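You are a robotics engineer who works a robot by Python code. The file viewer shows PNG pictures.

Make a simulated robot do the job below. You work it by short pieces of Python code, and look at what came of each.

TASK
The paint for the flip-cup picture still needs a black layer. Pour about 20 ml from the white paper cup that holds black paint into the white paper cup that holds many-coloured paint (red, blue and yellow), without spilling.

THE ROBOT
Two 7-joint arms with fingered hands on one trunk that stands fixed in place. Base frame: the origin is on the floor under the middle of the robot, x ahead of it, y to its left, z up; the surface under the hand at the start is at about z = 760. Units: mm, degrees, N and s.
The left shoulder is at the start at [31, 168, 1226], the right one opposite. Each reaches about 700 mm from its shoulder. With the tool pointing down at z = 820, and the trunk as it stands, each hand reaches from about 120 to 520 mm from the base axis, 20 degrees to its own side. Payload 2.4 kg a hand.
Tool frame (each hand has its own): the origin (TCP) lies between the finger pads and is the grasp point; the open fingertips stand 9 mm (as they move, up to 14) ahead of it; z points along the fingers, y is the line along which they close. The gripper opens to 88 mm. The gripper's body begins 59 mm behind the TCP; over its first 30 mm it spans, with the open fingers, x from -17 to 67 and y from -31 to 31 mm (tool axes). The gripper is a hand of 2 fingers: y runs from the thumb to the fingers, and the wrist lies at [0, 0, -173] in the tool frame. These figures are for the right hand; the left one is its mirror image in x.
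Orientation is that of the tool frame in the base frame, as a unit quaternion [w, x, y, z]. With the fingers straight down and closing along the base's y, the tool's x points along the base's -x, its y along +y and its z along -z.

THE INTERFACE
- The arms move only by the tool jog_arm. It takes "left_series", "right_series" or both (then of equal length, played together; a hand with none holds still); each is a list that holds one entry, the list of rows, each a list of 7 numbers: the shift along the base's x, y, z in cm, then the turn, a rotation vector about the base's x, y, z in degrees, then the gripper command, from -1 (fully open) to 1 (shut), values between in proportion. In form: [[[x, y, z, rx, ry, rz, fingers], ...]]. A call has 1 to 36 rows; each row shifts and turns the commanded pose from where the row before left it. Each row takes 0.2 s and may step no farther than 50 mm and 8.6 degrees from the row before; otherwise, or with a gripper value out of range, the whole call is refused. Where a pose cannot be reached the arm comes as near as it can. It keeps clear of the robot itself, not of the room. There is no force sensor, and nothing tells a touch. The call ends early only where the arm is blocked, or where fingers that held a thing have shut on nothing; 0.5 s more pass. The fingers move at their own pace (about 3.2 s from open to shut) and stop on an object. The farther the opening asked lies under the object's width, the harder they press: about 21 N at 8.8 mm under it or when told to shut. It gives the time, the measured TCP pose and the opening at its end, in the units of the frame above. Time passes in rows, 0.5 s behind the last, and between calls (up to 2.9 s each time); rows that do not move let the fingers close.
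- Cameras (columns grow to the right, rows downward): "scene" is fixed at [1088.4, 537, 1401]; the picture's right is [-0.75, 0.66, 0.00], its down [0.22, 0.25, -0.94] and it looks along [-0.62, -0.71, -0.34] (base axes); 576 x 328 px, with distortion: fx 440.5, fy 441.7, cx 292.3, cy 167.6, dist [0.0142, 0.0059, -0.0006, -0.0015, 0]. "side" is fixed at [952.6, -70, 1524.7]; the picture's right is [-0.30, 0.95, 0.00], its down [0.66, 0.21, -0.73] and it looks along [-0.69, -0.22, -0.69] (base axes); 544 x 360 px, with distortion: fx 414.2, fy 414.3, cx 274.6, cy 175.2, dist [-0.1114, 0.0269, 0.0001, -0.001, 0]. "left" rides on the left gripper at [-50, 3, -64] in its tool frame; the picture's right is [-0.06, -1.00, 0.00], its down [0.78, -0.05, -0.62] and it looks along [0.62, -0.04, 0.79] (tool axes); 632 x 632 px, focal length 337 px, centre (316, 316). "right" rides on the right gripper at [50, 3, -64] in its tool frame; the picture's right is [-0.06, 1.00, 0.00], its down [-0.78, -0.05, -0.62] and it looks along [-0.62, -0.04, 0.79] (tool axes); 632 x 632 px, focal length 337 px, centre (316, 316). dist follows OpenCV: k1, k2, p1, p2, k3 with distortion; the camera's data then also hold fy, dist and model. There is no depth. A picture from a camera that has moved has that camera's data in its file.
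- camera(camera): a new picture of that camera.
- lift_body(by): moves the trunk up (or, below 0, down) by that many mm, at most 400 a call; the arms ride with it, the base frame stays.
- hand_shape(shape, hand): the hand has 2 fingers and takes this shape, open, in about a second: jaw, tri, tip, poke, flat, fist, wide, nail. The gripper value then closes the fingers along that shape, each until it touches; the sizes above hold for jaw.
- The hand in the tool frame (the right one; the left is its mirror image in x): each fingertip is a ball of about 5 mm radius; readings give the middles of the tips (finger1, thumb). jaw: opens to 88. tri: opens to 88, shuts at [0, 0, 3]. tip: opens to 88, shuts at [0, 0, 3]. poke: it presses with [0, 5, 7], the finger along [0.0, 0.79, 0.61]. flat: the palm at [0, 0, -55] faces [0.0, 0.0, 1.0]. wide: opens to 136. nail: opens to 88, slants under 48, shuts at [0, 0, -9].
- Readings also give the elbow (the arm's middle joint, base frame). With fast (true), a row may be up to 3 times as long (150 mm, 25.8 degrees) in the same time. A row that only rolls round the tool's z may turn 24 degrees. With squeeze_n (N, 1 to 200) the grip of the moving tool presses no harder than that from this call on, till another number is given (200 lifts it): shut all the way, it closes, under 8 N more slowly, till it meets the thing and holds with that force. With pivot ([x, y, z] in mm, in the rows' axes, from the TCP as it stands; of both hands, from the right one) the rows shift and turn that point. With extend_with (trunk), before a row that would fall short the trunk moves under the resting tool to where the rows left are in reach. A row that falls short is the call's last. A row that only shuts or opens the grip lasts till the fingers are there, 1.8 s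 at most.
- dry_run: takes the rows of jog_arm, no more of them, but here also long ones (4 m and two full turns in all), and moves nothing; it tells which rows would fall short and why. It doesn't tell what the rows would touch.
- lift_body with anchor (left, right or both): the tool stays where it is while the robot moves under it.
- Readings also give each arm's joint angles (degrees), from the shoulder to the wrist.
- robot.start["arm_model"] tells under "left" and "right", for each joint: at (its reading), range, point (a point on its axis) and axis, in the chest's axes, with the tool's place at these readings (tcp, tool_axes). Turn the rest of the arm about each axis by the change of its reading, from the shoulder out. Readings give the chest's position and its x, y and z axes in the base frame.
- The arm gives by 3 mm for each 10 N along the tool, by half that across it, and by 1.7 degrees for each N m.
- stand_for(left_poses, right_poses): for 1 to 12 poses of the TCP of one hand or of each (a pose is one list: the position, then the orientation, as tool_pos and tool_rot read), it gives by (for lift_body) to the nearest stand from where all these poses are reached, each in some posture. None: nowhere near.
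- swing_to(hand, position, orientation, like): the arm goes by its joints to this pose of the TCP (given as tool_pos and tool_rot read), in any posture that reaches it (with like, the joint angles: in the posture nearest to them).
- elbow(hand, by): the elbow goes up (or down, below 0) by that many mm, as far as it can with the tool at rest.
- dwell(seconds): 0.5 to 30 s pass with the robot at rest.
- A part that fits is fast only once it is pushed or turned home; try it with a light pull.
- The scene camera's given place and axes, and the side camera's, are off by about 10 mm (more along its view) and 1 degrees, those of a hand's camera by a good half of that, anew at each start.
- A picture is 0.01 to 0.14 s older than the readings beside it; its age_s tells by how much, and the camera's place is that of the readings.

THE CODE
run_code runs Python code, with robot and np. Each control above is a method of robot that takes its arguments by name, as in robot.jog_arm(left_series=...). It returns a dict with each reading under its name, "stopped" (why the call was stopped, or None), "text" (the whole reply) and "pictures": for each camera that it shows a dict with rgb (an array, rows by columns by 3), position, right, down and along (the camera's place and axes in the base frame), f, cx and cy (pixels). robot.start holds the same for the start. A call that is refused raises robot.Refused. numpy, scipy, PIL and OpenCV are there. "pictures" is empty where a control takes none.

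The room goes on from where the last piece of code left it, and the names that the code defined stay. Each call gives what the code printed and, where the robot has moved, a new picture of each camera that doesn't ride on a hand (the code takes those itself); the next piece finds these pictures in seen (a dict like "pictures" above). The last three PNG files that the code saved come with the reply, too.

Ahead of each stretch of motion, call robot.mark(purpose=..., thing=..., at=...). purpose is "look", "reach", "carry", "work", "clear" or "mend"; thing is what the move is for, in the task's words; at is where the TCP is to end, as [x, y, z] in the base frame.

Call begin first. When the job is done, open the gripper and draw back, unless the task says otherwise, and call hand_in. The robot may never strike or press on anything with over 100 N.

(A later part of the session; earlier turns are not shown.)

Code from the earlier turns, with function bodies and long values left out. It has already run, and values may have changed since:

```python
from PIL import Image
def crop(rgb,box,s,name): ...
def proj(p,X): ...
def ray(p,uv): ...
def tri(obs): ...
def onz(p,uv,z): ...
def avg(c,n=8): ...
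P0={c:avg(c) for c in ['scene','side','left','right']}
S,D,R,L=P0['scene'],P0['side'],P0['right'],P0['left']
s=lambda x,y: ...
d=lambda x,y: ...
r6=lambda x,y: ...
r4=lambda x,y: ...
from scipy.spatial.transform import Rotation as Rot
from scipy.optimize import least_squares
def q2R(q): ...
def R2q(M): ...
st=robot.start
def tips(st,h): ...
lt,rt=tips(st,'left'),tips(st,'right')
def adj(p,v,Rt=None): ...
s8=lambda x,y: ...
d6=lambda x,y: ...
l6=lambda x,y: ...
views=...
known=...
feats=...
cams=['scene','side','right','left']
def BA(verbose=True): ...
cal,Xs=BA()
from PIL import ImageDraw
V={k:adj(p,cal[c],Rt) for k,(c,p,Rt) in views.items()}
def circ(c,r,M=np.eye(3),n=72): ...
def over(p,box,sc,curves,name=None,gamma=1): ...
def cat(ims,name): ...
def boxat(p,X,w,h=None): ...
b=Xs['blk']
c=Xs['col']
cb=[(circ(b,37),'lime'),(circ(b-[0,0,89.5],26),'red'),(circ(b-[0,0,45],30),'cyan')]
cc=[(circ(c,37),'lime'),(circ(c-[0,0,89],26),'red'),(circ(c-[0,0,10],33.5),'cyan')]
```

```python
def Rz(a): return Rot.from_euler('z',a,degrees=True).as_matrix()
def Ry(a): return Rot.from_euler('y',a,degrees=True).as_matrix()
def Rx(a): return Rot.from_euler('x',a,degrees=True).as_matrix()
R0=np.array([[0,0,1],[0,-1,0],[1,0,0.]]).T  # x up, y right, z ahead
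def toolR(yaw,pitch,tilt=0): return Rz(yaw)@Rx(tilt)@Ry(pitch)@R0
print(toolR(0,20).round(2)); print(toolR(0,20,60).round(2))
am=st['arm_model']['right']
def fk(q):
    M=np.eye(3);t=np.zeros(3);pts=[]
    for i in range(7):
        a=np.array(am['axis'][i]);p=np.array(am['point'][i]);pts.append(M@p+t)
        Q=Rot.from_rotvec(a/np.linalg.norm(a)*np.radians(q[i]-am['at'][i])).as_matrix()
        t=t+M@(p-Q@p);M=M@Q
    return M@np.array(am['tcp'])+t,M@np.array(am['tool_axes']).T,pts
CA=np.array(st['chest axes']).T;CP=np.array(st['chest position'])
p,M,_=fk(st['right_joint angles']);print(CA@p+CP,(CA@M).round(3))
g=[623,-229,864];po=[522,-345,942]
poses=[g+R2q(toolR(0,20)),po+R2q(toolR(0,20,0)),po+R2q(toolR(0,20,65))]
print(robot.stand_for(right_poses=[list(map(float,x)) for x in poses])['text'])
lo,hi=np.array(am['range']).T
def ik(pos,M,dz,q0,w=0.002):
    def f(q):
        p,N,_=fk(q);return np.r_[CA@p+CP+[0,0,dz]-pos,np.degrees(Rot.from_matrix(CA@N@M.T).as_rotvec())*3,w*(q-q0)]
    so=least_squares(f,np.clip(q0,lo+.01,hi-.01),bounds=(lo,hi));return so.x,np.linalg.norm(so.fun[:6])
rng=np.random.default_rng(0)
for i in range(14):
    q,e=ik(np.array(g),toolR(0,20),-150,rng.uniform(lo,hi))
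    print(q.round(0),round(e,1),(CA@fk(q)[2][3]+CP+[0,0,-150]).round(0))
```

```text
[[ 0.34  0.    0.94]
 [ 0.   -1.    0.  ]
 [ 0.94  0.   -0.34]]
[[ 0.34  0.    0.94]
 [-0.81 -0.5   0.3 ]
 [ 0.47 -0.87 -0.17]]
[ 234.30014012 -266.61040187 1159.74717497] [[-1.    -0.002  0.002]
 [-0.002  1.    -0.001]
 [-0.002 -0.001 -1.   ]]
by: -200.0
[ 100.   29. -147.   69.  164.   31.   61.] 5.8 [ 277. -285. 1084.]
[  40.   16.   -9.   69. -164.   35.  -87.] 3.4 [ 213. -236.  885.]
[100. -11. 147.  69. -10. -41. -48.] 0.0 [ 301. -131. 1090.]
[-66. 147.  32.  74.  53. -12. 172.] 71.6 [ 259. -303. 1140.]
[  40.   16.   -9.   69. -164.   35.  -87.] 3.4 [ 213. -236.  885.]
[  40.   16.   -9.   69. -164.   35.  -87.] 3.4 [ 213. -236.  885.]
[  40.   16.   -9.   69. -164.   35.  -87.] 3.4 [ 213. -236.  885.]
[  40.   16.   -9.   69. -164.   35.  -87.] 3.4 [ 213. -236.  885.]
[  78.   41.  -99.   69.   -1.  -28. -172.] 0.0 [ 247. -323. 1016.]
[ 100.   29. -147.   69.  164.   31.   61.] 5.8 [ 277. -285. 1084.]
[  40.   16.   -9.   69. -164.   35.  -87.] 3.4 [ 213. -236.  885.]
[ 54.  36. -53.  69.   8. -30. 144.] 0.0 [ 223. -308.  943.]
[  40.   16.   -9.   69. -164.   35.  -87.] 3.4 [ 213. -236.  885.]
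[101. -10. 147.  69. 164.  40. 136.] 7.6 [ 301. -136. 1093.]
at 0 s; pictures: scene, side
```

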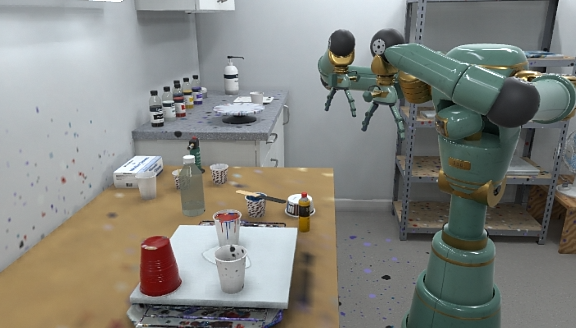

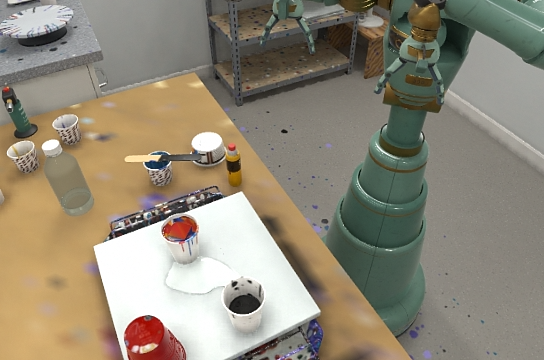

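```python
B=Xs['blk'].copy();T=Xs['col'].copy()
GD=32 # grasp depth below rim
def pourpose(yaw,pitch,sgn,th,lip):
    # sgn=+1 tilts toward -y, -1 toward +y ; lip in base
    C=Rz(yaw)@Rx(sgn*th)
    return lip-C@np.array([0,-sgn*37,GD]),C@Ry(pitch)@R0
def segd(a,b,p):
    t=np.clip((p-a)@(b-a)/((b-a)@(b-a)),0,1);return np.linalg.norm(a+t*(b-a)-p)
from scipy.spatial.transform import Slerp
def follow(q,keys,dz,n=8):
    out=[]
    for (p0,M0),(p1,M1) in zip(keys[:-1],keys[1:]):
        sl=Slerp([0,1],Rot.from_matrix([M0,M1]));em=0
        for t in np.linspace(0,1,n+1)[1:]:
            q,e=ik(p0+t*(p1-p0),sl(t).as_matrix(),dz,q,0.02);em=max(em,e)
        pts=[CA@x+CP+[0,0,dz] for x in fk(q)[2]]
        out.append((q.round(0),round(em,1),pts[3].round(0),round(segd(pts[3],pts[5],Xs['sil']))))
    return out
for dz in [-130]:
  for pitch in [10,20]:
    for sgn,yg,yp in [(-1,0,-15),(-1,10,0),(-1,10,-10),(1,10,0),(1,20,10)]:
        G=(B-[0,0,GD],toolR(yg,pitch))
        q,e=ik(G[0],G[1],dz,np.array([57,42,-55,69,20,-30,130.]),0.02)
        lip=T+Rz(yp)@np.array([0,sgn*12,33])
        keys=[G,(G[0]+[0,0,100],G[1]),pourpose(yp,pitch,sgn,40,lip+[0,0,20]),pourpose(yp,pitch,sgn,68,lip)]
        print(dz,pitch,sgn,yg,yp,q.round(0),round(e,1))
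        for o in follow(q,keys,dz):print('    ',*o)
```

```text
-130 10 -1 0 -15 [ 40.  23. -27.  64. -10. -16. 135.] 0.0
     [ 48.  33. -34.  79.   6. -33. 131.] 0.0 [ 216. -300.  947.] 124
     [ 22.  66. -24.  89. -12. -31. 132.] 0.0 [  96. -410.  991.] 97
     [ 27.  67. -32.  90. -23. -36. 116.] 0.0 [ 103. -410.  995.] 93
-130 10 -1 10 0 [ 46.  32. -42.  60.  12.  -5. 127.] 0.0
     [ 55.  41. -48.  76.  23. -20. 128.] 0.0 [ 215. -331.  979.] 125
     [ 29.  68. -30.  78.  -0.  -6. 121.] 0.0 [ 104. -412. 1003.] 105
     [ 24.  64. -22.  80. -20. -10. 108.] 0.0 [ 102. -405.  985.] 91
-130 10 -1 10 -10 [ 46.  32. -42.  60.  12.  -5. 127.] 0.0
     [ 55.  41. -48.  76.  23. -20. 128.] 0.0 [ 215. -331.  979.] 125
     [ 25.  68. -28.  86. -13. -23. 135.] 0.0 [  97. -414. 1001.] 101
     [ 28.  68. -34.  87. -25. -29. 121.] 0.0 [ 102. -413. 1002.] 96
-130 10 1 10 0 [ 46.  32. -42.  60.  12.  -5. 127.] 0.0
     [ 55.  41. -48.  76.  23. -20. 128.] 0.0 [ 215. -331.  979.] 125
     [ 20.  57. -17.  95.  33. -15. 156.] 0.0 [ 102. -391.  958.] 88
     [ 20.  59. -18.  91.  51.  -7. 168.] 0.0 [ 101. -394.  962.] 83
-130 10 1 20 10 [ 58.  38. -68.  52.  19.  10. 138.] 0.0
     [ 74.  48. -82.  69.  25.  -1. 145.] 0.0 [ 224. -351. 1037.] 162
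     [ 39.  73. -50.  91.  44.   5. 162.] 0.0 [ 104. -420. 1027.] 110
     [  95.   73. -123.   86.   77.   27.  172.] 0.2 [ 132. -420. 1085.] 121
-130 20 -1 0 -15 [ 49.  32. -47.  66.   6. -27. 139.] 0.0
     [ 59.  39. -49.  78.  20. -41. 133.] 0.0 [ 229. -320.  987.] 135
     [ 44.  72. -51.  91.   1. -43. 133.] 0.0 [ 113. -418. 1030.] 127
     [ 46.  69. -56.  91. -14. -52. 118.] 0.0 [ 124. -412. 1021.] 115
-130 20 -1 10 0 [ 56.  38. -60.  62.  26. -15. 129.] 0.0
     [ 67.  45. -64.  75.  38. -27. 125.] 0.0 [ 226. -341. 1018.] 151
     [ 51.  74. -59.  82.   6. -19. 127.] 0.0 [ 113. -421. 1042.] 133
     [ 46.  72. -56.  85. -19. -29. 123.] 0.0 [ 115. -418. 1030.] 115
-130 20 -1 10 -10 [ 56.  38. -60.  62.  26. -15. 129.] 0.0
     [ 67.  45. -64.  75.  38. -27. 125.] 0.0 [ 226. -341. 1018.] 151
     [ 51.  74. -61.  89.   1. -35. 135.] 0.0 [ 113. -421. 1043.] 131
     [ 52.  72. -65.  90. -15. -45. 122.] 0.0 [ 122. -416. 1034.] 118
-130 20 1 10 0 [ 56.  38. -60.  62.  26. -15. 129.] 0.0
     [ 67.  45. -64.  75.  38. -27. 125.] 0.0 [ 226. -341. 1018.] 151
     [ 46.  72. -53.  92.  58.  -8. 152.] 0.0 [ 115. -418. 1032.] 128
     [ 111.   67. -144.   86.   86.   29.  172.] 0.5 [ 152. -411. 1113.] 139
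-130 20 1 20 10 [ 49.  32. -36.  56.  80. -22.  54.] 0.1
     [ 56.  37. -36.  69.  64. -34.  78.] 0.0 [ 225. -319.  979.] 130
     [ 22.  58. -10.  87.  99. -32.  91.] 0.0 [ 108. -393.  965.] 98
     [ 23.  51.  -4.  78. 115. -39.  95.] 0.0 [ 117. -377.  945.] 77
at 0 s; pictures: none, as the robot has not moved
```

```python
PITCH=18;DZ=-130
MG=toolR(0,PITCH);G=B-[0,0,GD]+MG[:,2]*2
PRE=G-MG[:,2]*85
qpre,e=ik(PRE,MG,DZ,np.array([45,50,-48,95,15,-40,130.]),0.02);print(PRE,qpre.round(),e)
q0=np.array(st['right_joint angles'])
for t in np.linspace(0,1,11):
    p,M,pts=fk(q0+t*(qpre-q0));print((CA@p+CP+[0,0,DZ]).round(),(CA@M)[:,2].round(2),(CA@M)[:,0].round(2),(CA@pts[5]+CP+[0,0,DZ]).round())
robot.mark(purpose='reach',thing='white paper cup that holds black paint',at=[float(x) for x in G])
def show(r):
    print({k:r[k] for k in ['stopped','clock','right_tool_pos','right_tool_rot','right_grip_width','right_fingertips','right_joint angles','right_elbow','chest position']})
r=robot.lift_body(by=DZ);print(r['text']);last=r
```

```text
[ 543.96824146 -228.85168186  888.19139737] [ 33.  44. -38.  97.   1. -40. 145.] 0.008754044822823178
[ 234. -267. 1030.] [ 0. -0. -1.] [-1. -0. -0.] [ 234. -267. 1203.]
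[ 282. -260. 1018.] [ 0.15  0.06 -0.99] [-0.92  0.38 -0.11] [ 257. -270. 1189.]
[ 329. -256. 1006.] [ 0.29  0.1  -0.95] [-0.69  0.71 -0.14] [ 279. -273. 1171.]
[ 373. -256.  995.] [ 0.42  0.1  -0.9 ] [-0.39  0.92 -0.08] [ 300. -274. 1150.]
[ 414. -258.  982.] [ 0.55  0.09 -0.83] [-0.08  1.    0.06] [ 319. -273. 1127.]
[ 449. -261.  970.] [ 0.65  0.06 -0.75] [0.19 0.95 0.24] [ 336. -271. 1100.]
[ 480. -263.  956.] [ 0.74  0.02 -0.67] [0.37 0.82 0.44] [ 351. -266. 1072.]
[ 504. -262.  941.] [ 0.82 -0.01 -0.58] [0.45 0.63 0.63] [ 363. -260. 1041.]
[ 523. -257.  925.] [ 0.88 -0.03 -0.48] [0.45 0.42 0.79] [ 372. -251. 1009.]
[ 537. -246.  908.] [ 0.92 -0.03 -0.39] [0.39 0.2  0.9 ] [ 377. -241.  975.]
[ 544. -229.  888.] [ 0.95  0.   -0.31] [0.31 0.   0.95] [ 379. -229.  942.]
clock: 2.1
left_tool_pos: [355.0, -33.1, 1039.4]
left_tool_rot: [-0.001, -0.001, 1.0, 0.001]
left_grip_width: 88.1
left_shape: jaw
left_fingertips: [[-0.1, 49.2, 4.0], [0.4, -49.9, 3.2]]
left_joint angles: [101.4, 12.5, -71.5, 97.1, -81.8, 108.8, -3.2]
left_elbow: [311.0, 198.7, 1129.2]
right_tool_pos: [235.7, -269.4, 1029.1]
right_tool_rot: [-0.001, -0.001, 1.0, 0.0]
right_grip_width: 87.6
right_shape: jaw
right_fingertips: [[-0.1, 48.1, 3.6], [-0.2, -50.3, 2.9]]
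right_joint angles: [53.2, 85.9, -15.5, 137.9, 113.0, -113.0, -35.2]
right_elbow: [83.2, -435.4, 1096.7]
trunk travel left (down, up): [-325.0, 525.0]
chest position: [28.5, -2.1, 1095.8]
chest axes: [[0.9947, 0.0001, -0.1028], [0.0, 1.0, 0.0014], [0.1028, -0.0014, 0.9947]]
at 2 s; pictures: scene, side
```

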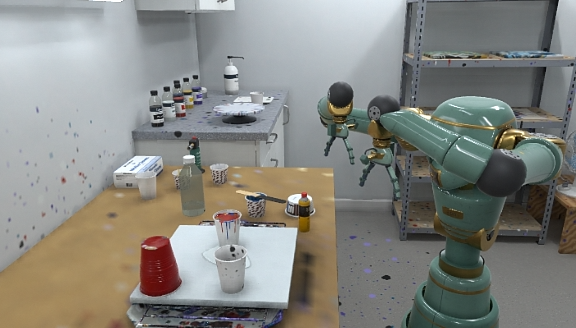

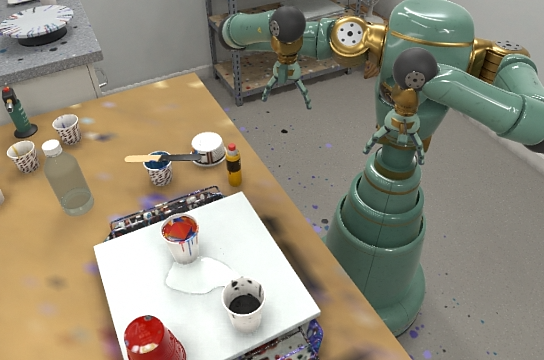

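```python
def upd(r):
    global CA,CP,last
    CA=np.array(r['chest axes']).T;CP=np.array(r['chest position']);last=r
upd(r)
P1={c:avg(c,4) for c in ['scene','side','right']};st1=r
def cur(): return np.array(last['right_tool_pos']),q2R(last['right_tool_rot'])
def torows(p,M,path,grip):
    rows=[]
    for i,(p1,M1) in enumerate(path):
        g=grip[i] if hasattr(grip,'__len__') else grip
        rows.append([float(x) for x in np.r_[(p1-p)/10,np.degrees(Rot.from_matrix(M1@M.T).as_rotvec()),g]]);p,M=p1,M1
    a=np.array(rows);print('max step',np.linalg.norm(a[:,:3],axis=1).max().round(2),np.linalg.norm(a[:,3:6],axis=1).max().round(2))
    return rows
def ease(n,a=3,b=3):
    v=np.ones(n)
    for i in range(a): v[i]=min(v[i],(i+1)/(a+1))
    for i in range(b): v[-1-i]=min(v[-1-i],(i+1)/(b+1))
    return np.clip(np.cumsum(v)/v.sum(),0,1)
p0,M0=cur()
mid=toolR(0,(90+PITCH)/2)@Rz(-90)
print(mid.round(2))
sl=Slerp([0,.5,1],Rot.from_matrix([M0,mid,MG]))
path=[(p0+t*(PRE-p0),sl(t).as_matrix()) for t in ease(25)]
rows=torows(p0,M0,path,-1)
def sim(path,every=3):
    q=np.array(last['right_joint angles'])
    for i,(p,M) in enumerate(path):
        q,e=ik(p,M,0,q,0.02)
        pts=[CA@x+CP for x in fk(q)[2]]
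        if i%every==0 or i==len(path)-1: print(i,p.round(),q.round(),round(e,1),pts[3].round(),round(segd(pts[3],pts[5],Xs['sil'])))
sim(path)
print(robot.dry_run(right_series=[rows])['text'])
```

```text
[[ 0.    0.81  0.59]
 [ 1.   -0.    0.  ]
 [ 0.    0.59 -0.81]]
max step 1.55 8.69
0 [ 239. -269. 1027.] [  52.   86.  -16.  137.  112. -112.  -35.] 0.0 [  81. -437. 1096.] 269
3 [ 271. -265. 1013.] [ 48.  90. -19. 135. 105. -98. -23.] 0.0 [  70. -438. 1105.] 275
6 [ 313. -259.  994.] [ 45.  90. -23. 135.  94. -84.  -1.] 0.0 [  71. -438. 1102.] 263
9 [ 355. -254.  975.] [ 42.  83. -26. 135.  76. -79.  27.] 0.0 [  91. -435. 1074.] 230
12 [ 397. -248.  955.] [ 40.  72. -28. 132.  57. -80.  53.] 0.0 [ 118. -422. 1031.] 186
15 [ 439. -243.  936.] [ 31.  66. -24. 126.  47. -66.  72.] 0.0 [ 119. -411.  998.] 153
18 [ 481. -237.  917.] [ 25.  53. -20. 118.  33. -57.  89.] 0.0 [ 125. -379.  943.] 115
21 [ 523. -232.  898.] [ 23.  35. -14. 108.  17. -48. 104.] 0.0 [ 136. -318.  887.] 118
24 [ 544. -229.  888.] [ 23.  25. -10. 101.   8. -43. 110.] 0.0 [ 145. -278.  867.] 143
every row is in reach
right fingertips at the last pose, as now bent (base frame): [[547.0, -277.0, 887.0], [546.0, -178.0, 887.0]]
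at 2 s; pictures: scene, side
```

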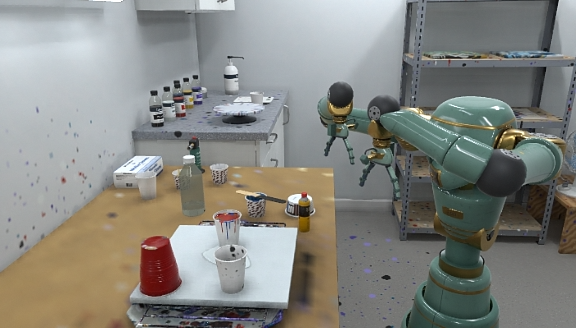

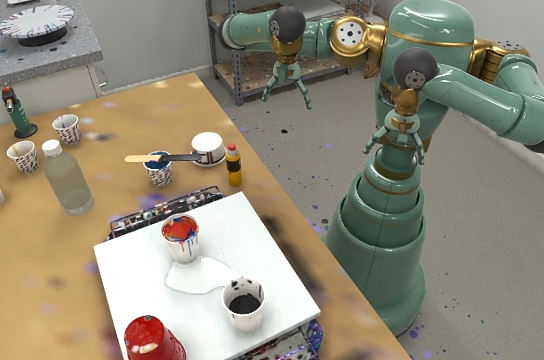

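```python
qpre,e=ik(PRE,MG,0,np.array([45,52,-48,100,10,-40,141.]),0.02);print(qpre.round(),e,(CA@fk(qpre)[2][3]+CP).round())
q0=np.array(last['right_joint angles'])
tr=np.array([CA@fk(q0+t*(qpre-q0))[0]+CP for t in np.linspace(0,1,11)]);print(tr.round())
assert tr[:,1].min()>-290 and tr[:,0].max()<550 and tr[:,2].min()>880
robot.mark(purpose='reach',thing='white paper cup that holds black paint',at=[float(x) for x in G])
r=robot.swing_to(hand='right',position=[float(x) for x in PRE],orientation=[float(x) for x in R2q(MG)],like=[float(x) for x in qpre]);upd(r);show(r)
P2={c:avg(c,4) for c in ['scene','side','right']};st2=r
R2=adj(P2['right'],cal['right'],q2R(r['right_tool_rot']))
over(R2,(0,0,632,632),2,cb+cc,'a.png')
```

```text
[ 37.  48. -42. 101.  -1. -42. 151.] 0.00633168246928878 [ 163. -357.  939.]
[[ 233. -267. 1030.]
 [ 281. -264. 1018.]
 [ 327. -263. 1005.]
 [ 371. -265.  993.]
 [ 411. -269.  980.]
 [ 447. -273.  966.]
 [ 477. -275.  952.]
 [ 502. -272.  938.]
 [ 522. -265.  922.]
 [ 536. -251.  906.]
 [ 544. -229.  888.]]
{'stopped': None, 'clock': 6.1, 'right_tool_pos': [544.0, -229.2, 887.8], 'right_tool_rot': [-0.001, 0.811, 0.003, 0.586], 'right_grip_width': 87.6, 'right_fingertips': [[-0.1, 48.1, 3.6], [-0.2, -50.3, 2.9]], 'right_joint angles': [34.0, 46.3, -37.2, 102.5, 0.1, -42.4, 146.3], 'right_elbow': [159.1, -351.2, 932.3], 'chest position': [28.6, -1.2, 1096.1]}
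at 6 s; pictures: scene, side, a.png
```

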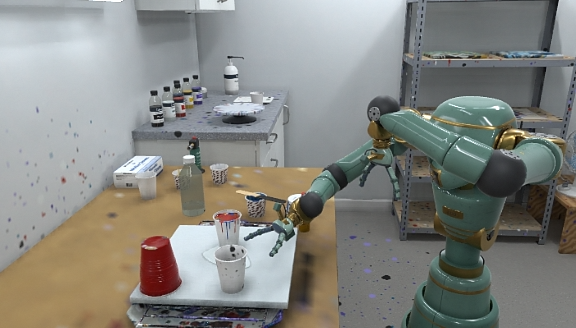

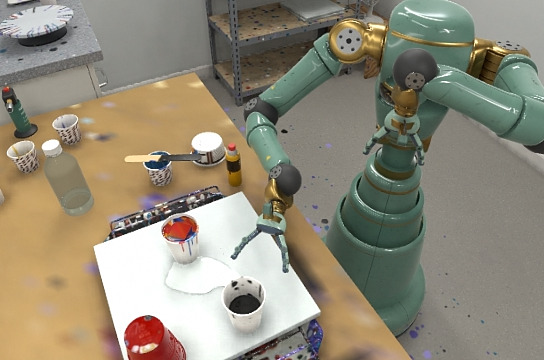

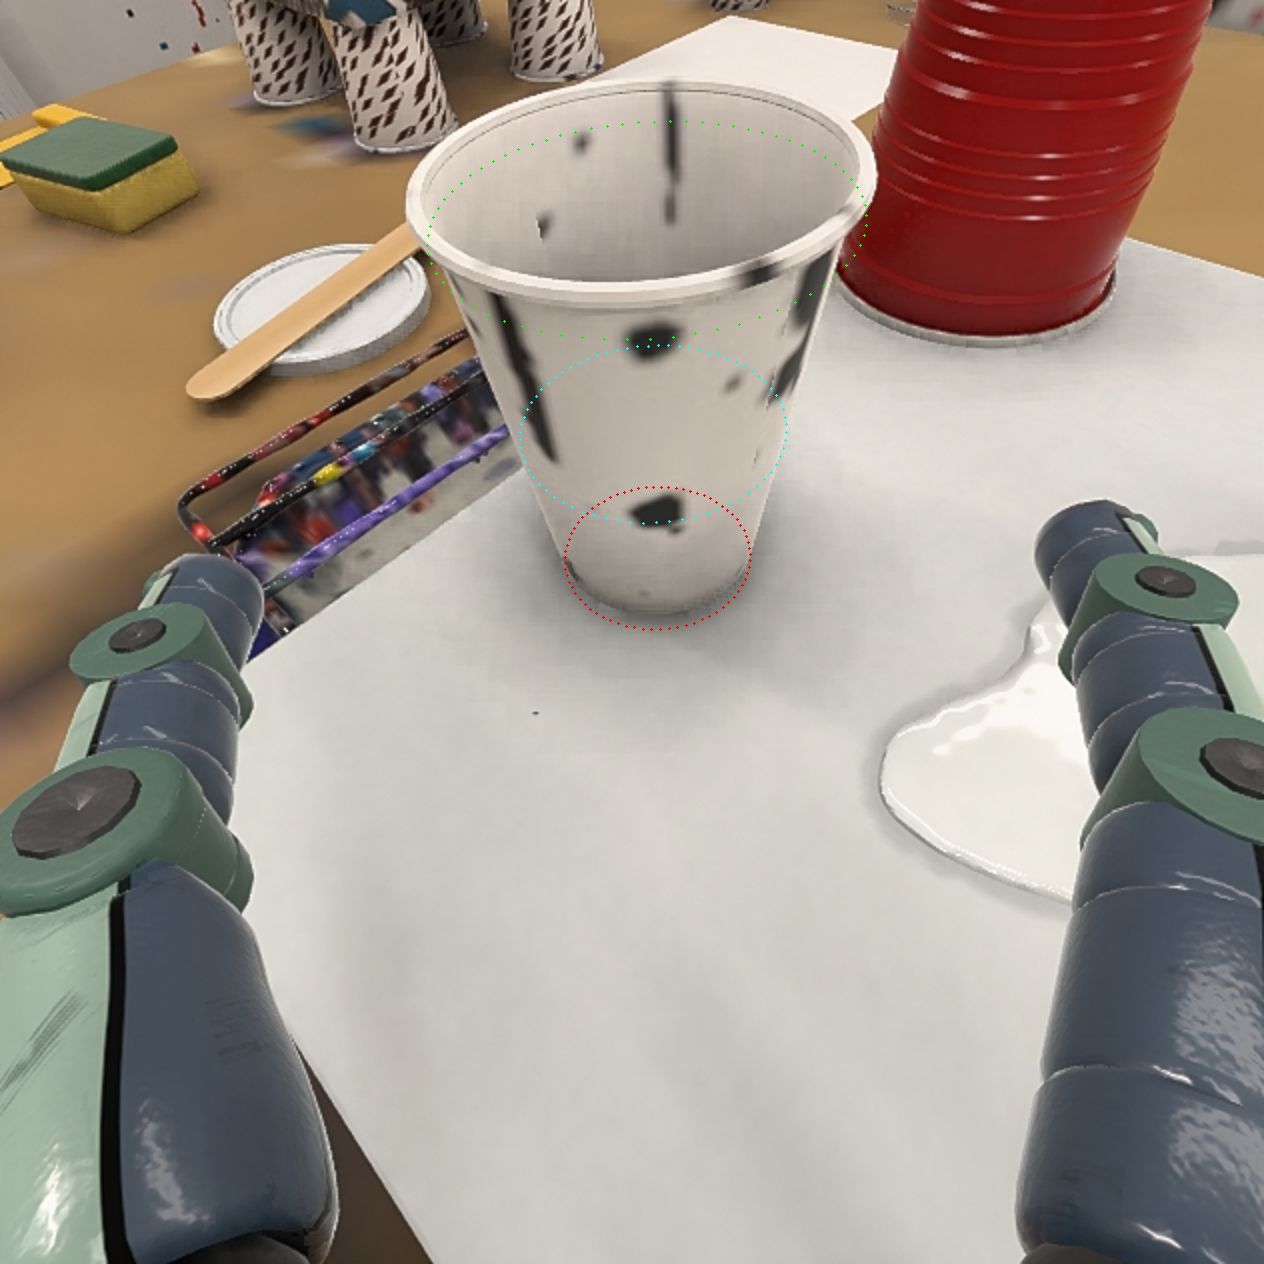

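```python
rt2=tips(st2,'right')
def dots(X): return [(circ(x,0.3,n=3),'red') for x in X]
S2=adj(P2['scene'],cal['scene']);D2=adj(P2['side'],cal['side'])
w2=np.array(st2['right_tool_pos'])-173*q2R(st2['right_tool_rot'])[:,2]
over(S2,(230,180,340,270),12,dots(rt2+[w2]),'a.png')
over(D2,(215,155,315,285),10,dots(rt2+[w2]),'b.png')
R1=adj(P1['right'],cal['right'],q2R(st1['right_tool_rot']))
over(R1,(0,150,550,550),3,cb+cc+dots([Xs[k] for k in Xs]),'c.png')
print(proj(P2['right'],rt2)*2,proj(R2,rt2)*2)
```

```text
[[1013.31626472  585.94680089]
 [ 252.19538796  630.08540295]] [[1080.47198044  569.85664746]
 [ 248.27946335  618.02541173]]
at 6 s; pictures: a.png, b.png, c.png
```

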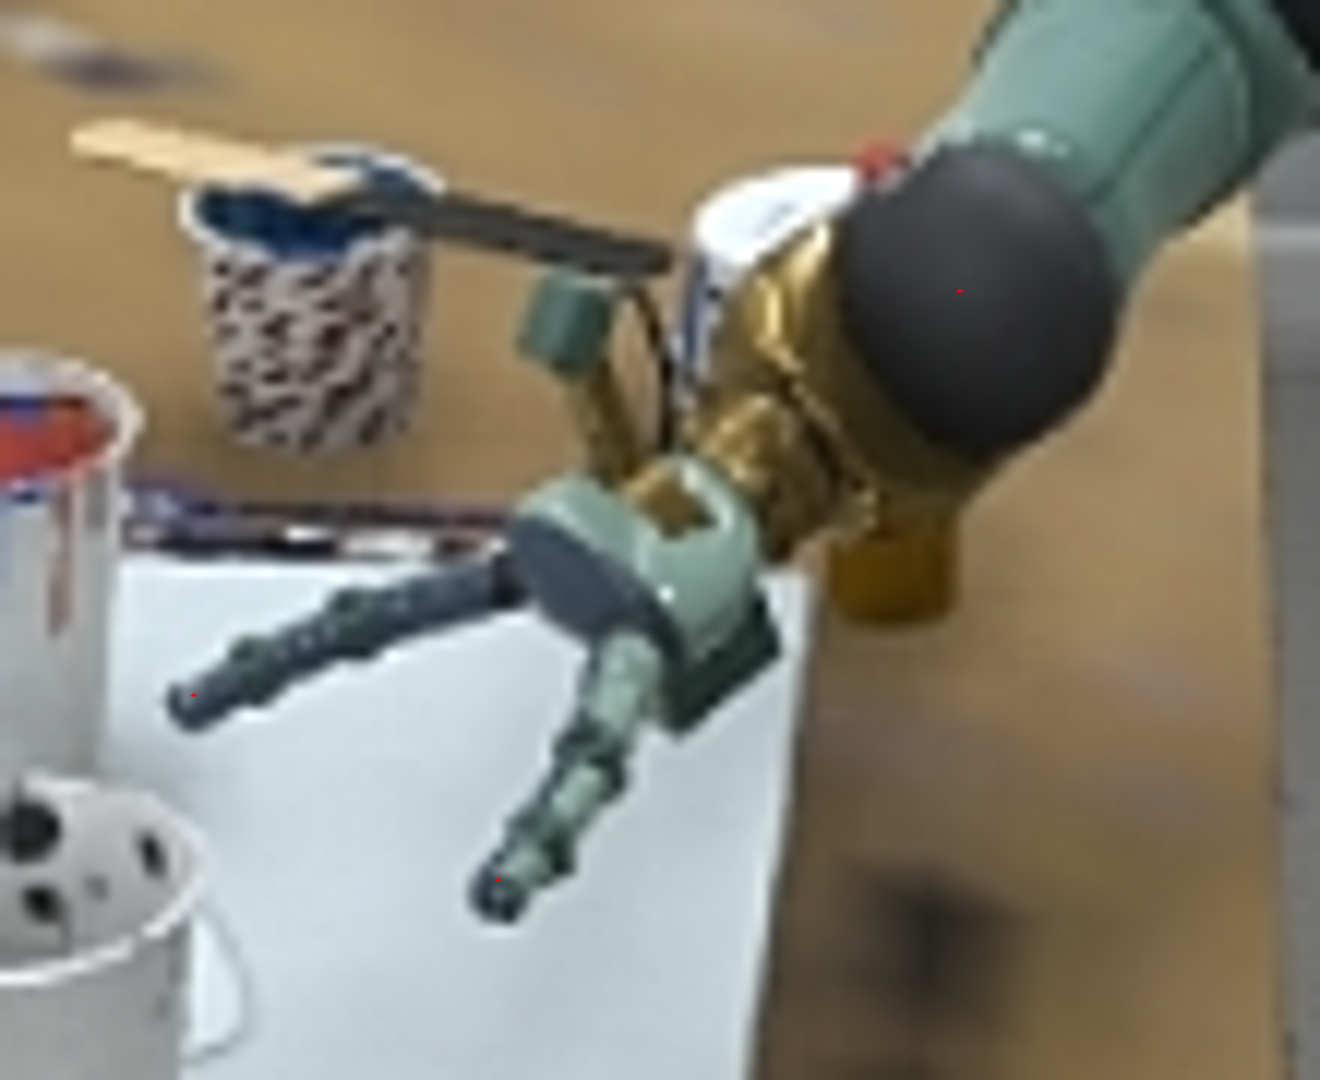

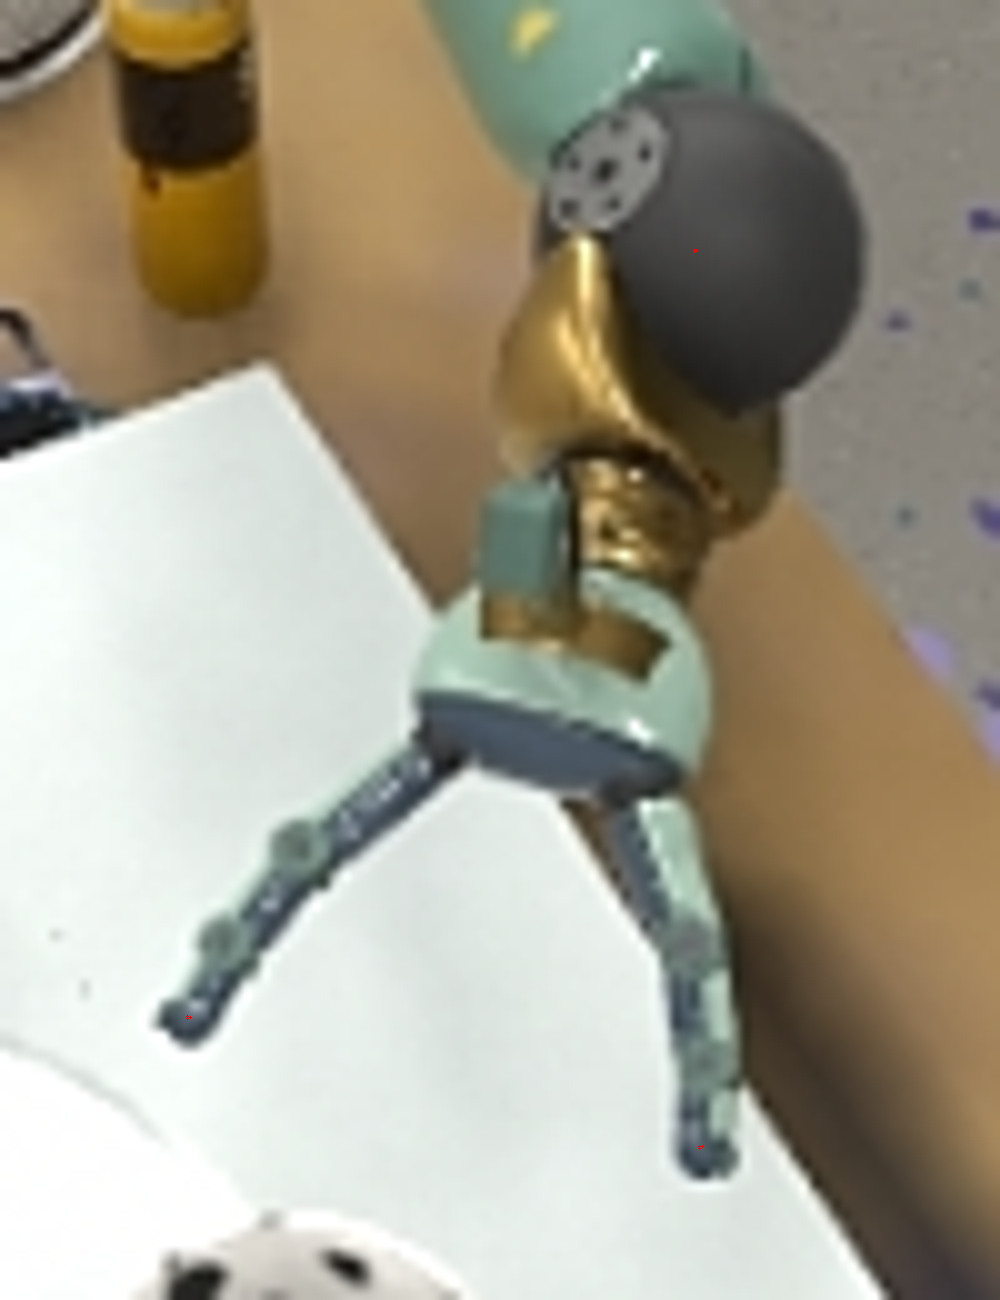

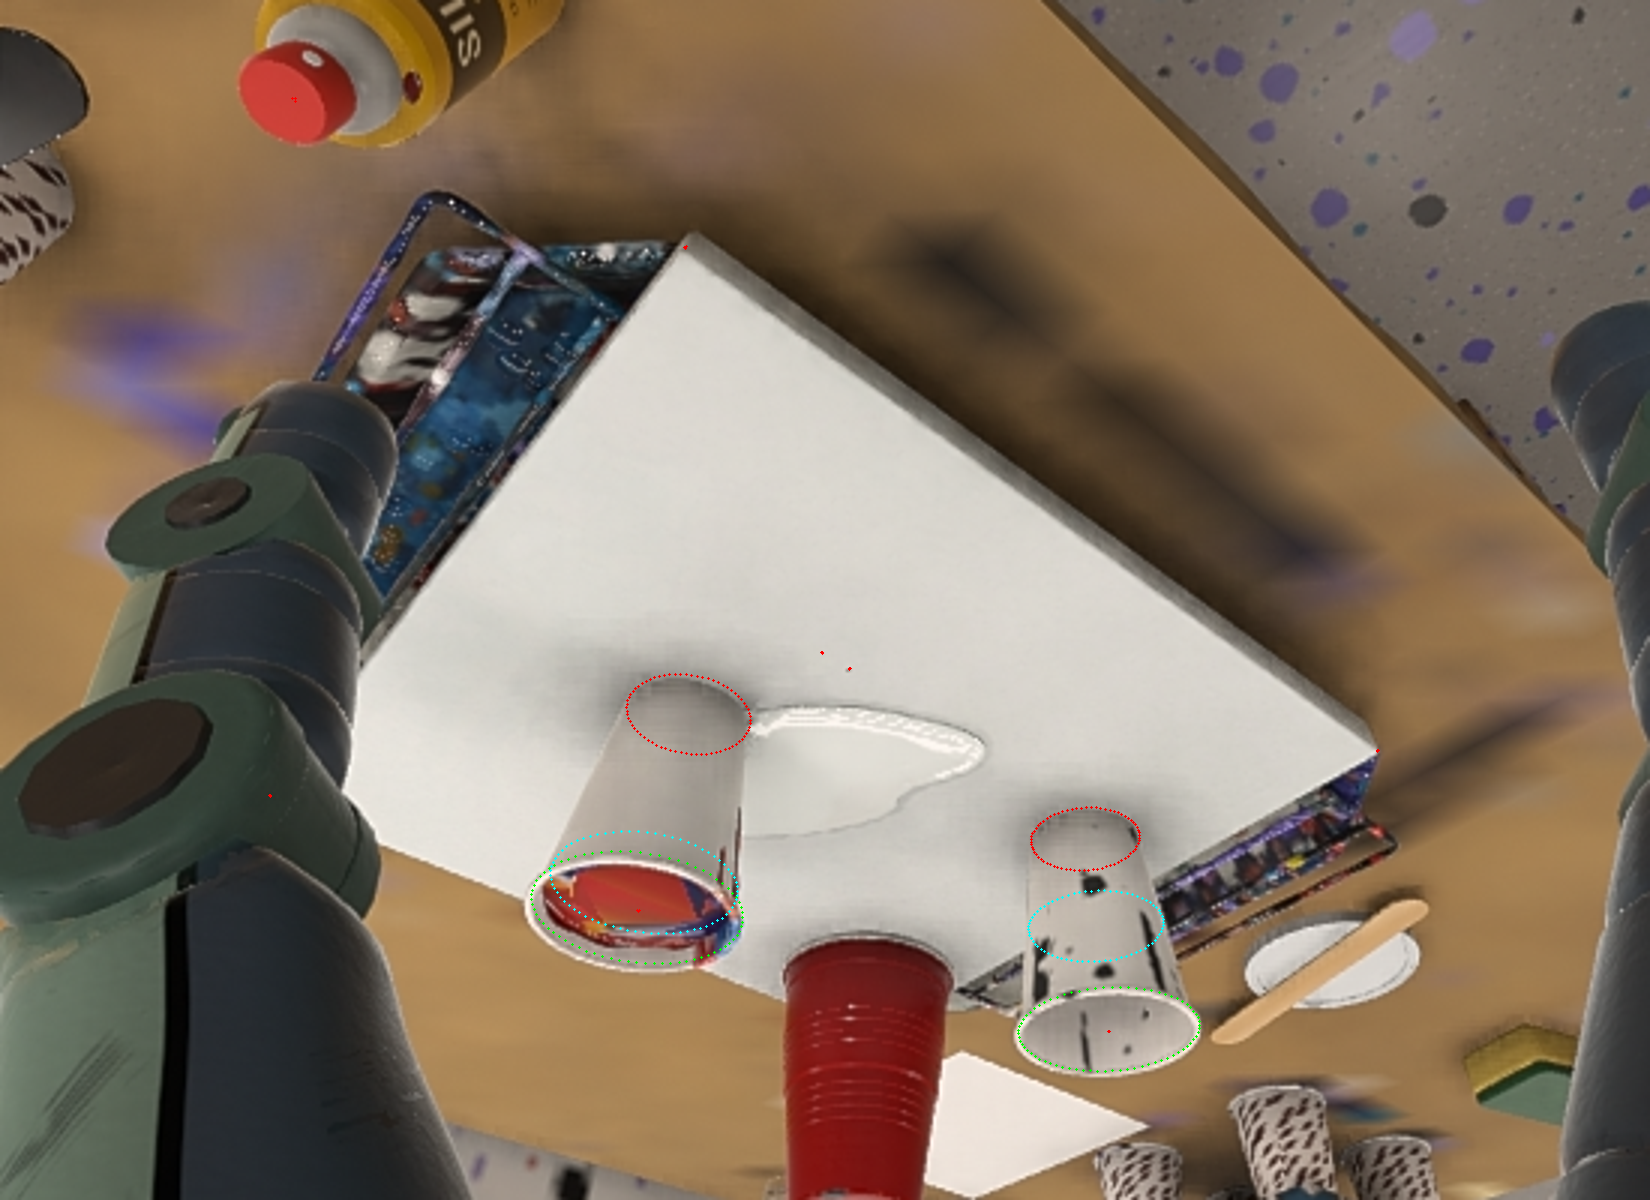

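```python
views['R1']=('right',P1['right'],q2R(st1['right_tool_rot']));views['R2']=('right',P2['right'],q2R(st2['right_tool_rot']))
h2=lambda x,y:np.array([x/2,y/2]); r3=lambda x,y:np.array([x/3,150+y/3])
known+=[(rt2[0],'S',np.array([230+193/12,180+705/12])),(rt2[1],'S',np.array([230+500/12,180+892/12])),
(rt2[0],'D',np.array([215+18.8,155+102.1])),(rt2[1],'D',np.array([215+70.5,155+115.2])),(w2,'D',np.array([215+70.0,155+24.9]))]
known_soft=[(rt2[0],'R2',h2(1082,548)),(rt2[1],'R2',h2(217,600))]
feats['dot3']=[('R2',h2(535,713)),('R',r6(1088,309))]
feats['sp1']=[('R2',h2(657,512)),('R',r6(992,478)),('R1',r3(1093,884))]
feats['sp2']=[('R2',h2(653,340)),('R',r6(1005,585)),('R1',r3(1104,971)),('D',d(838,550)),('S',s(736,427))]
feats['sp3']=[('R2',h2(581,142)),('R',r6(1048,751)),('R1',r3(1128,1049))]
feats['sp4']=[('R2',h2(544,225)),('R',r6(1078,699)),('R1',r3(1145,1014))]
feats['sil'].append(('R1',r3(284,101)));feats['A'].append(('R1',r3(685,246)));feats['C'].append(('R1',r3(1377,750)))
feats['col'].append(('R1',r3(633,912)));feats['blk'].append(('R1',r3(1108,1031)))
def cdist(p,curve,pts):
    uv=proj(p,curve);a=uv[:-1];e=uv[1:]-a;o=[]
    for q in pts:
        t=np.clip(((q-a)*e).sum(1)/(e*e).sum(1),0,1);dv=q-(a+t[:,None]*e);i=np.argmin((dv**2).sum(1))
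        o.append((e[i,0]*dv[i,1]-e[i,1]*dv[i,0])/np.linalg.norm(e[i]))
    return np.array(o)
rimpts=[h2(*x) for x in [(414,205),(868,178),(670,86),(640,294),(500,275),(790,255),(500,122),(790,105)]]
botpts=[h2(*x) for x in [(660,614),(600,600),(720,597),(568,566),(750,560)]]
def BA():
    names=list(feats)
    X0=np.concatenate([np.zeros(24)]+[tri([(views[v][1],uv) for v,uv in feats[n]])[0] if n not in Xs else Xs[n] for n in names]+[[36,26]])
    def res(x):
        V={k:adj(p,x[6*cams.index(c):6*cams.index(c)+6],Rt) for k,(c,p,Rt) in views.items()}
        o=[]
        for i,c in enumerate(cams):
            f=1 if i<2 else .55
            o+=list(x[6*i:6*i+3]/(7*f))+list(x[6*i+3:6*i+6]/(0.65*f))
        for X,v,uv in known: o+=list((proj(V[v],X)[0]-uv)/0.6)
        for X,v,uv in known_soft: o+=list((proj(V[v],X)[0]-uv)/4)
        Z={n:x[24+3*i:27+3*i] for i,n in enumerate(names)}
        for n in names:
            for v,uv in feats[n]: o+=list((proj(V[v],Z[n])[0]-uv)/(0.6 if v!='R2' else 1.2))
        for n in ['B','C','dot1','dot2','dot3']: o.append((Z[n][2]-Z['A'][2])/1.0)
        o+=list(cdist(V['R2'],circ(Z['blk'],x[-2]),rimpts)/1.5)
        o+=list(cdist(V['R2'],circ([*Z['blk'][:2],Z['dot3'][2]],x[-1]),botpts)/1.5)
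        return np.array(o)
    so=least_squares(res,X0); x=so.x
    sd=np.sqrt(np.diag(np.linalg.inv(so.jac.T@so.jac)))
    print('cost',so.cost,len(so.fun)); print(x[:24].reshape(4,6).round(2),x[-2:],sd[-2:])
    for i,n in enumerate(names): print(n,x[24+3*i:27+3*i].round(1),sd[24+3*i:27+3*i].round(1))
    return {c:x[6*i:6*i+6] for i,c in enumerate(cams)},{n:x[24+3*i:27+3*i] for i,n in enumerate(names)},x[-2:]
cal,Xs,rr=BA()
B=Xs['blk'];T=Xs['col']
R2=adj(P2['right'],cal['right'],q2R(st2['right_tool_rot']))
over(R2,(180,20,460,330),4,[(circ(B,rr[0]),'lime'),(circ([*B[:2],Xs['dot3'][2]],rr[1]),'red')],'a.png')
```

```text
cost 31.983157462851693 172
[[ -6.09 -13.23  -1.16  -0.81  -0.07   0.35]
 [ -2.44   0.71  -3.09  -0.21  -0.25  -0.02]
 [ -9.63  -1.93   5.13   0.21   0.29   0.12]
 [ -1.05   0.51   0.14  -0.02  -0.12   0.  ]] [36.26445322 26.31636005] [0.38002424 0.6857154 ]
A [ 314.  -353.5  807.8] [0.6 0.6 0.8]
B [ 565.9 -602.5  808.3] [1.2 1.3 1.1]
C [ 564.5 -102.6  806.5] [0.9 0.7 0.8]
blk [ 622.8 -229.8  896.6] [0.8 0.5 0.6]
col [ 522.2 -399.4  896.2] [0.9 0.6 0.8]
red [ 745.3 -345.6  920.3] [1.  1.1 1.1]
sil [ 246.5 -401.   884.7] [0.5 0.9 1.2]
dot1 [ 487.2 -337.1  808.5] [1.  0.9 1.1]
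dot2 [ 497.5 -327.3  808.2] [1.  0.9 1. ]
dot3 [ 570.1 -200.4  807.8] [0.9 0.6 1.1]
sp1 [ 592.8 -230.6  848.2] [2.5 0.5 2.3]
sp2 [ 589.1 -231.   887.9] [0.8 0.5 0.7]
sp3 [ 654.1 -218.7  889.8] [3.7 0.7 1.6]
sp4 [ 649.9 -209.5  876.8] [4.4 0.9 2.3]
at 6 s; pictures: a.png
```

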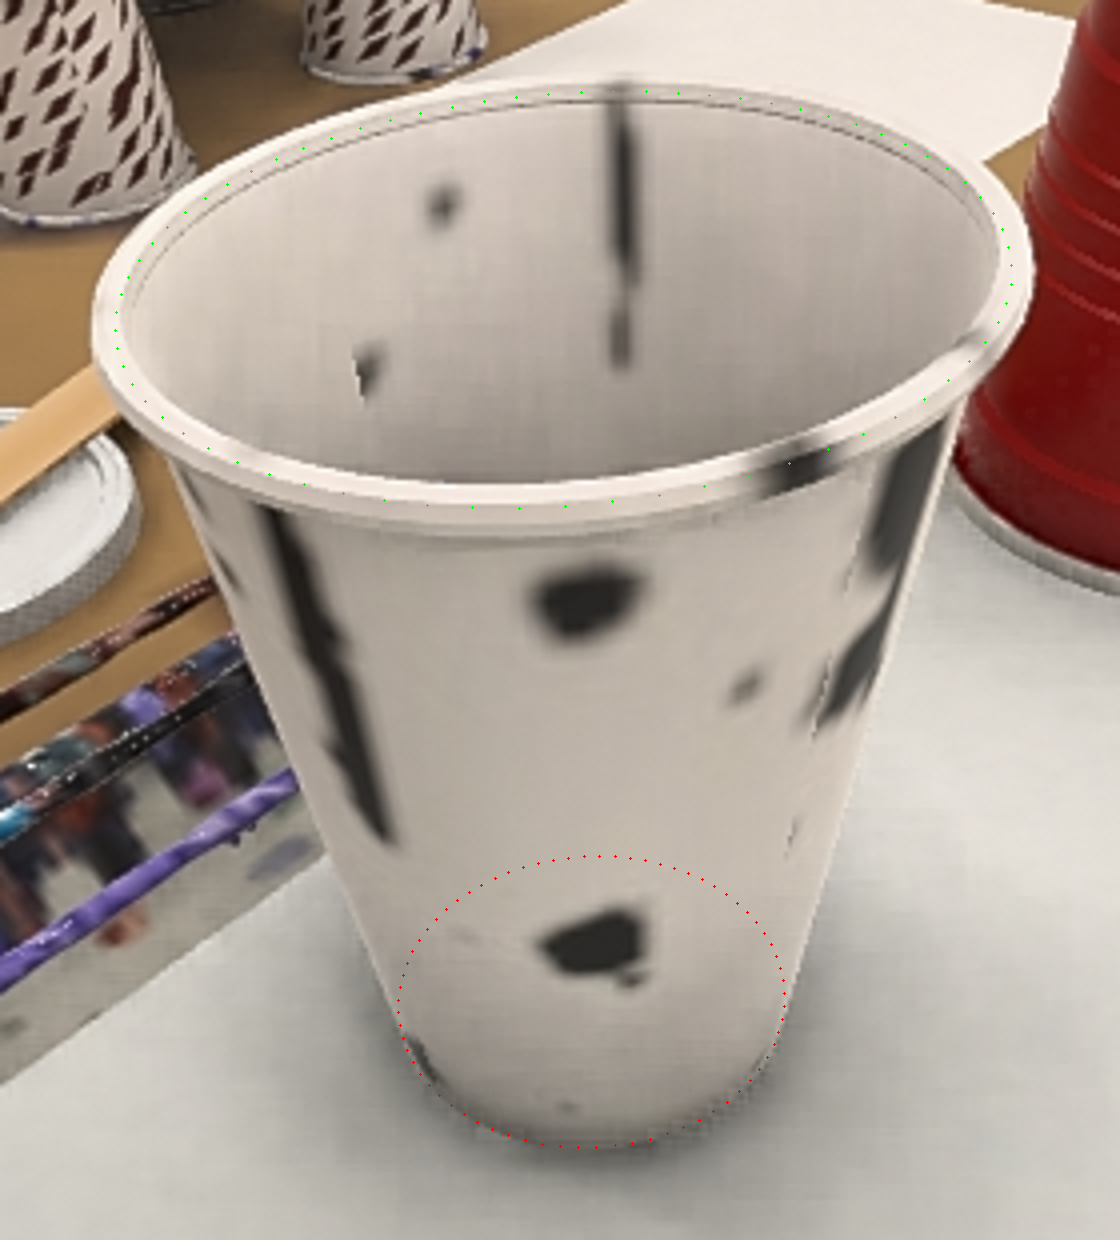

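```python
GD=29
G=B-[0,0,GD]+MG[:,2]*2
cmd=(PRE.copy(),MG.copy())
def go(path,grip,**k):
    global cmd
    rows=torows(cmd[0],cmd[1],path,grip)
    r=robot.jog_arm(right_series=[rows],**k);upd(r);cmd=path[-1];show(r);return r
def hand(n=3):
    return adj(avg('right',n),cal['right'],cur()[1])
robot.mark(purpose='reach',thing='white paper cup that holds black paint',at=[float(x) for x in G])
path=[(PRE+t*(G-PRE),MG) for t in ease(7,2,3)]+[(G,MG)]*3
r=go(path,[-1]*7+[1]*3,squeeze_n=6)
print(r['text'])
R3=hand();st3=r
over(R3,(0,0,632,632),2,[(circ(B,36.1),'lime'),(circ(B-[0,0,46],30),'red')],'a.png')
```

```text
max step 1.85 0.0
{'stopped': None, 'clock': 9.9, 'right_tool_pos': [624.6, -229.9, 867.3], 'right_tool_rot': [-0.001, 0.811, 0.002, 0.586], 'right_grip_width': 56.3, 'right_fingertips': [[0.3, 32.6, 3.8], [-0.1, -35.1, 2.9]], 'right_joint angles': [47.9, 34.0, -42.5, 73.1, 2.9, -29.1, 139.6], 'right_elbow': [218.7, -302.6, 933.9], 'chest position': [29.1, -1.0, 1096.5]}
clock: 9.9
left_tool_pos: [357.0, -33.9, 1037.6]
left_tool_rot: [-0.001, -0.001, 1.0, 0.001]
left_grip_width: 88.1
left_shape: jaw
left_fingertips: [[-0.1, 49.2, 4.0], [0.4, -49.9, 3.2]]
left_joint angles: [101.2, 12.5, -71.7, 97.3, -81.9, 108.6, -3.0]
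left_elbow: [312.3, 200.4, 1130.1]
right_tool_pos: [624.6, -229.9, 867.3]
right_tool_rot: [-0.001, 0.811, 0.002, 0.586]
right_grip_width: 56.3
right_shape: jaw
right_fingertips: [[0.3, 32.6, 3.8], [-0.1, -35.1, 2.9]]
right_joint angles: [47.9, 34.0, -42.5, 73.1, 2.9, -29.1, 139.6]
right_elbow: [218.7, -302.6, 933.9]
right joints allow a turn about the tool's z of: [150.0, -360.0]
trunk travel left (down, up): [-325.0, 525.0]
chest position: [29.1, -1.0, 1096.5]
chest axes: [[0.9946, 0.0001, -0.1036], [0.0, 1.0, 0.0009], [0.1036, -0.0009, 0.9946]]
at 10 s; pictures: scene, side, a.png
```

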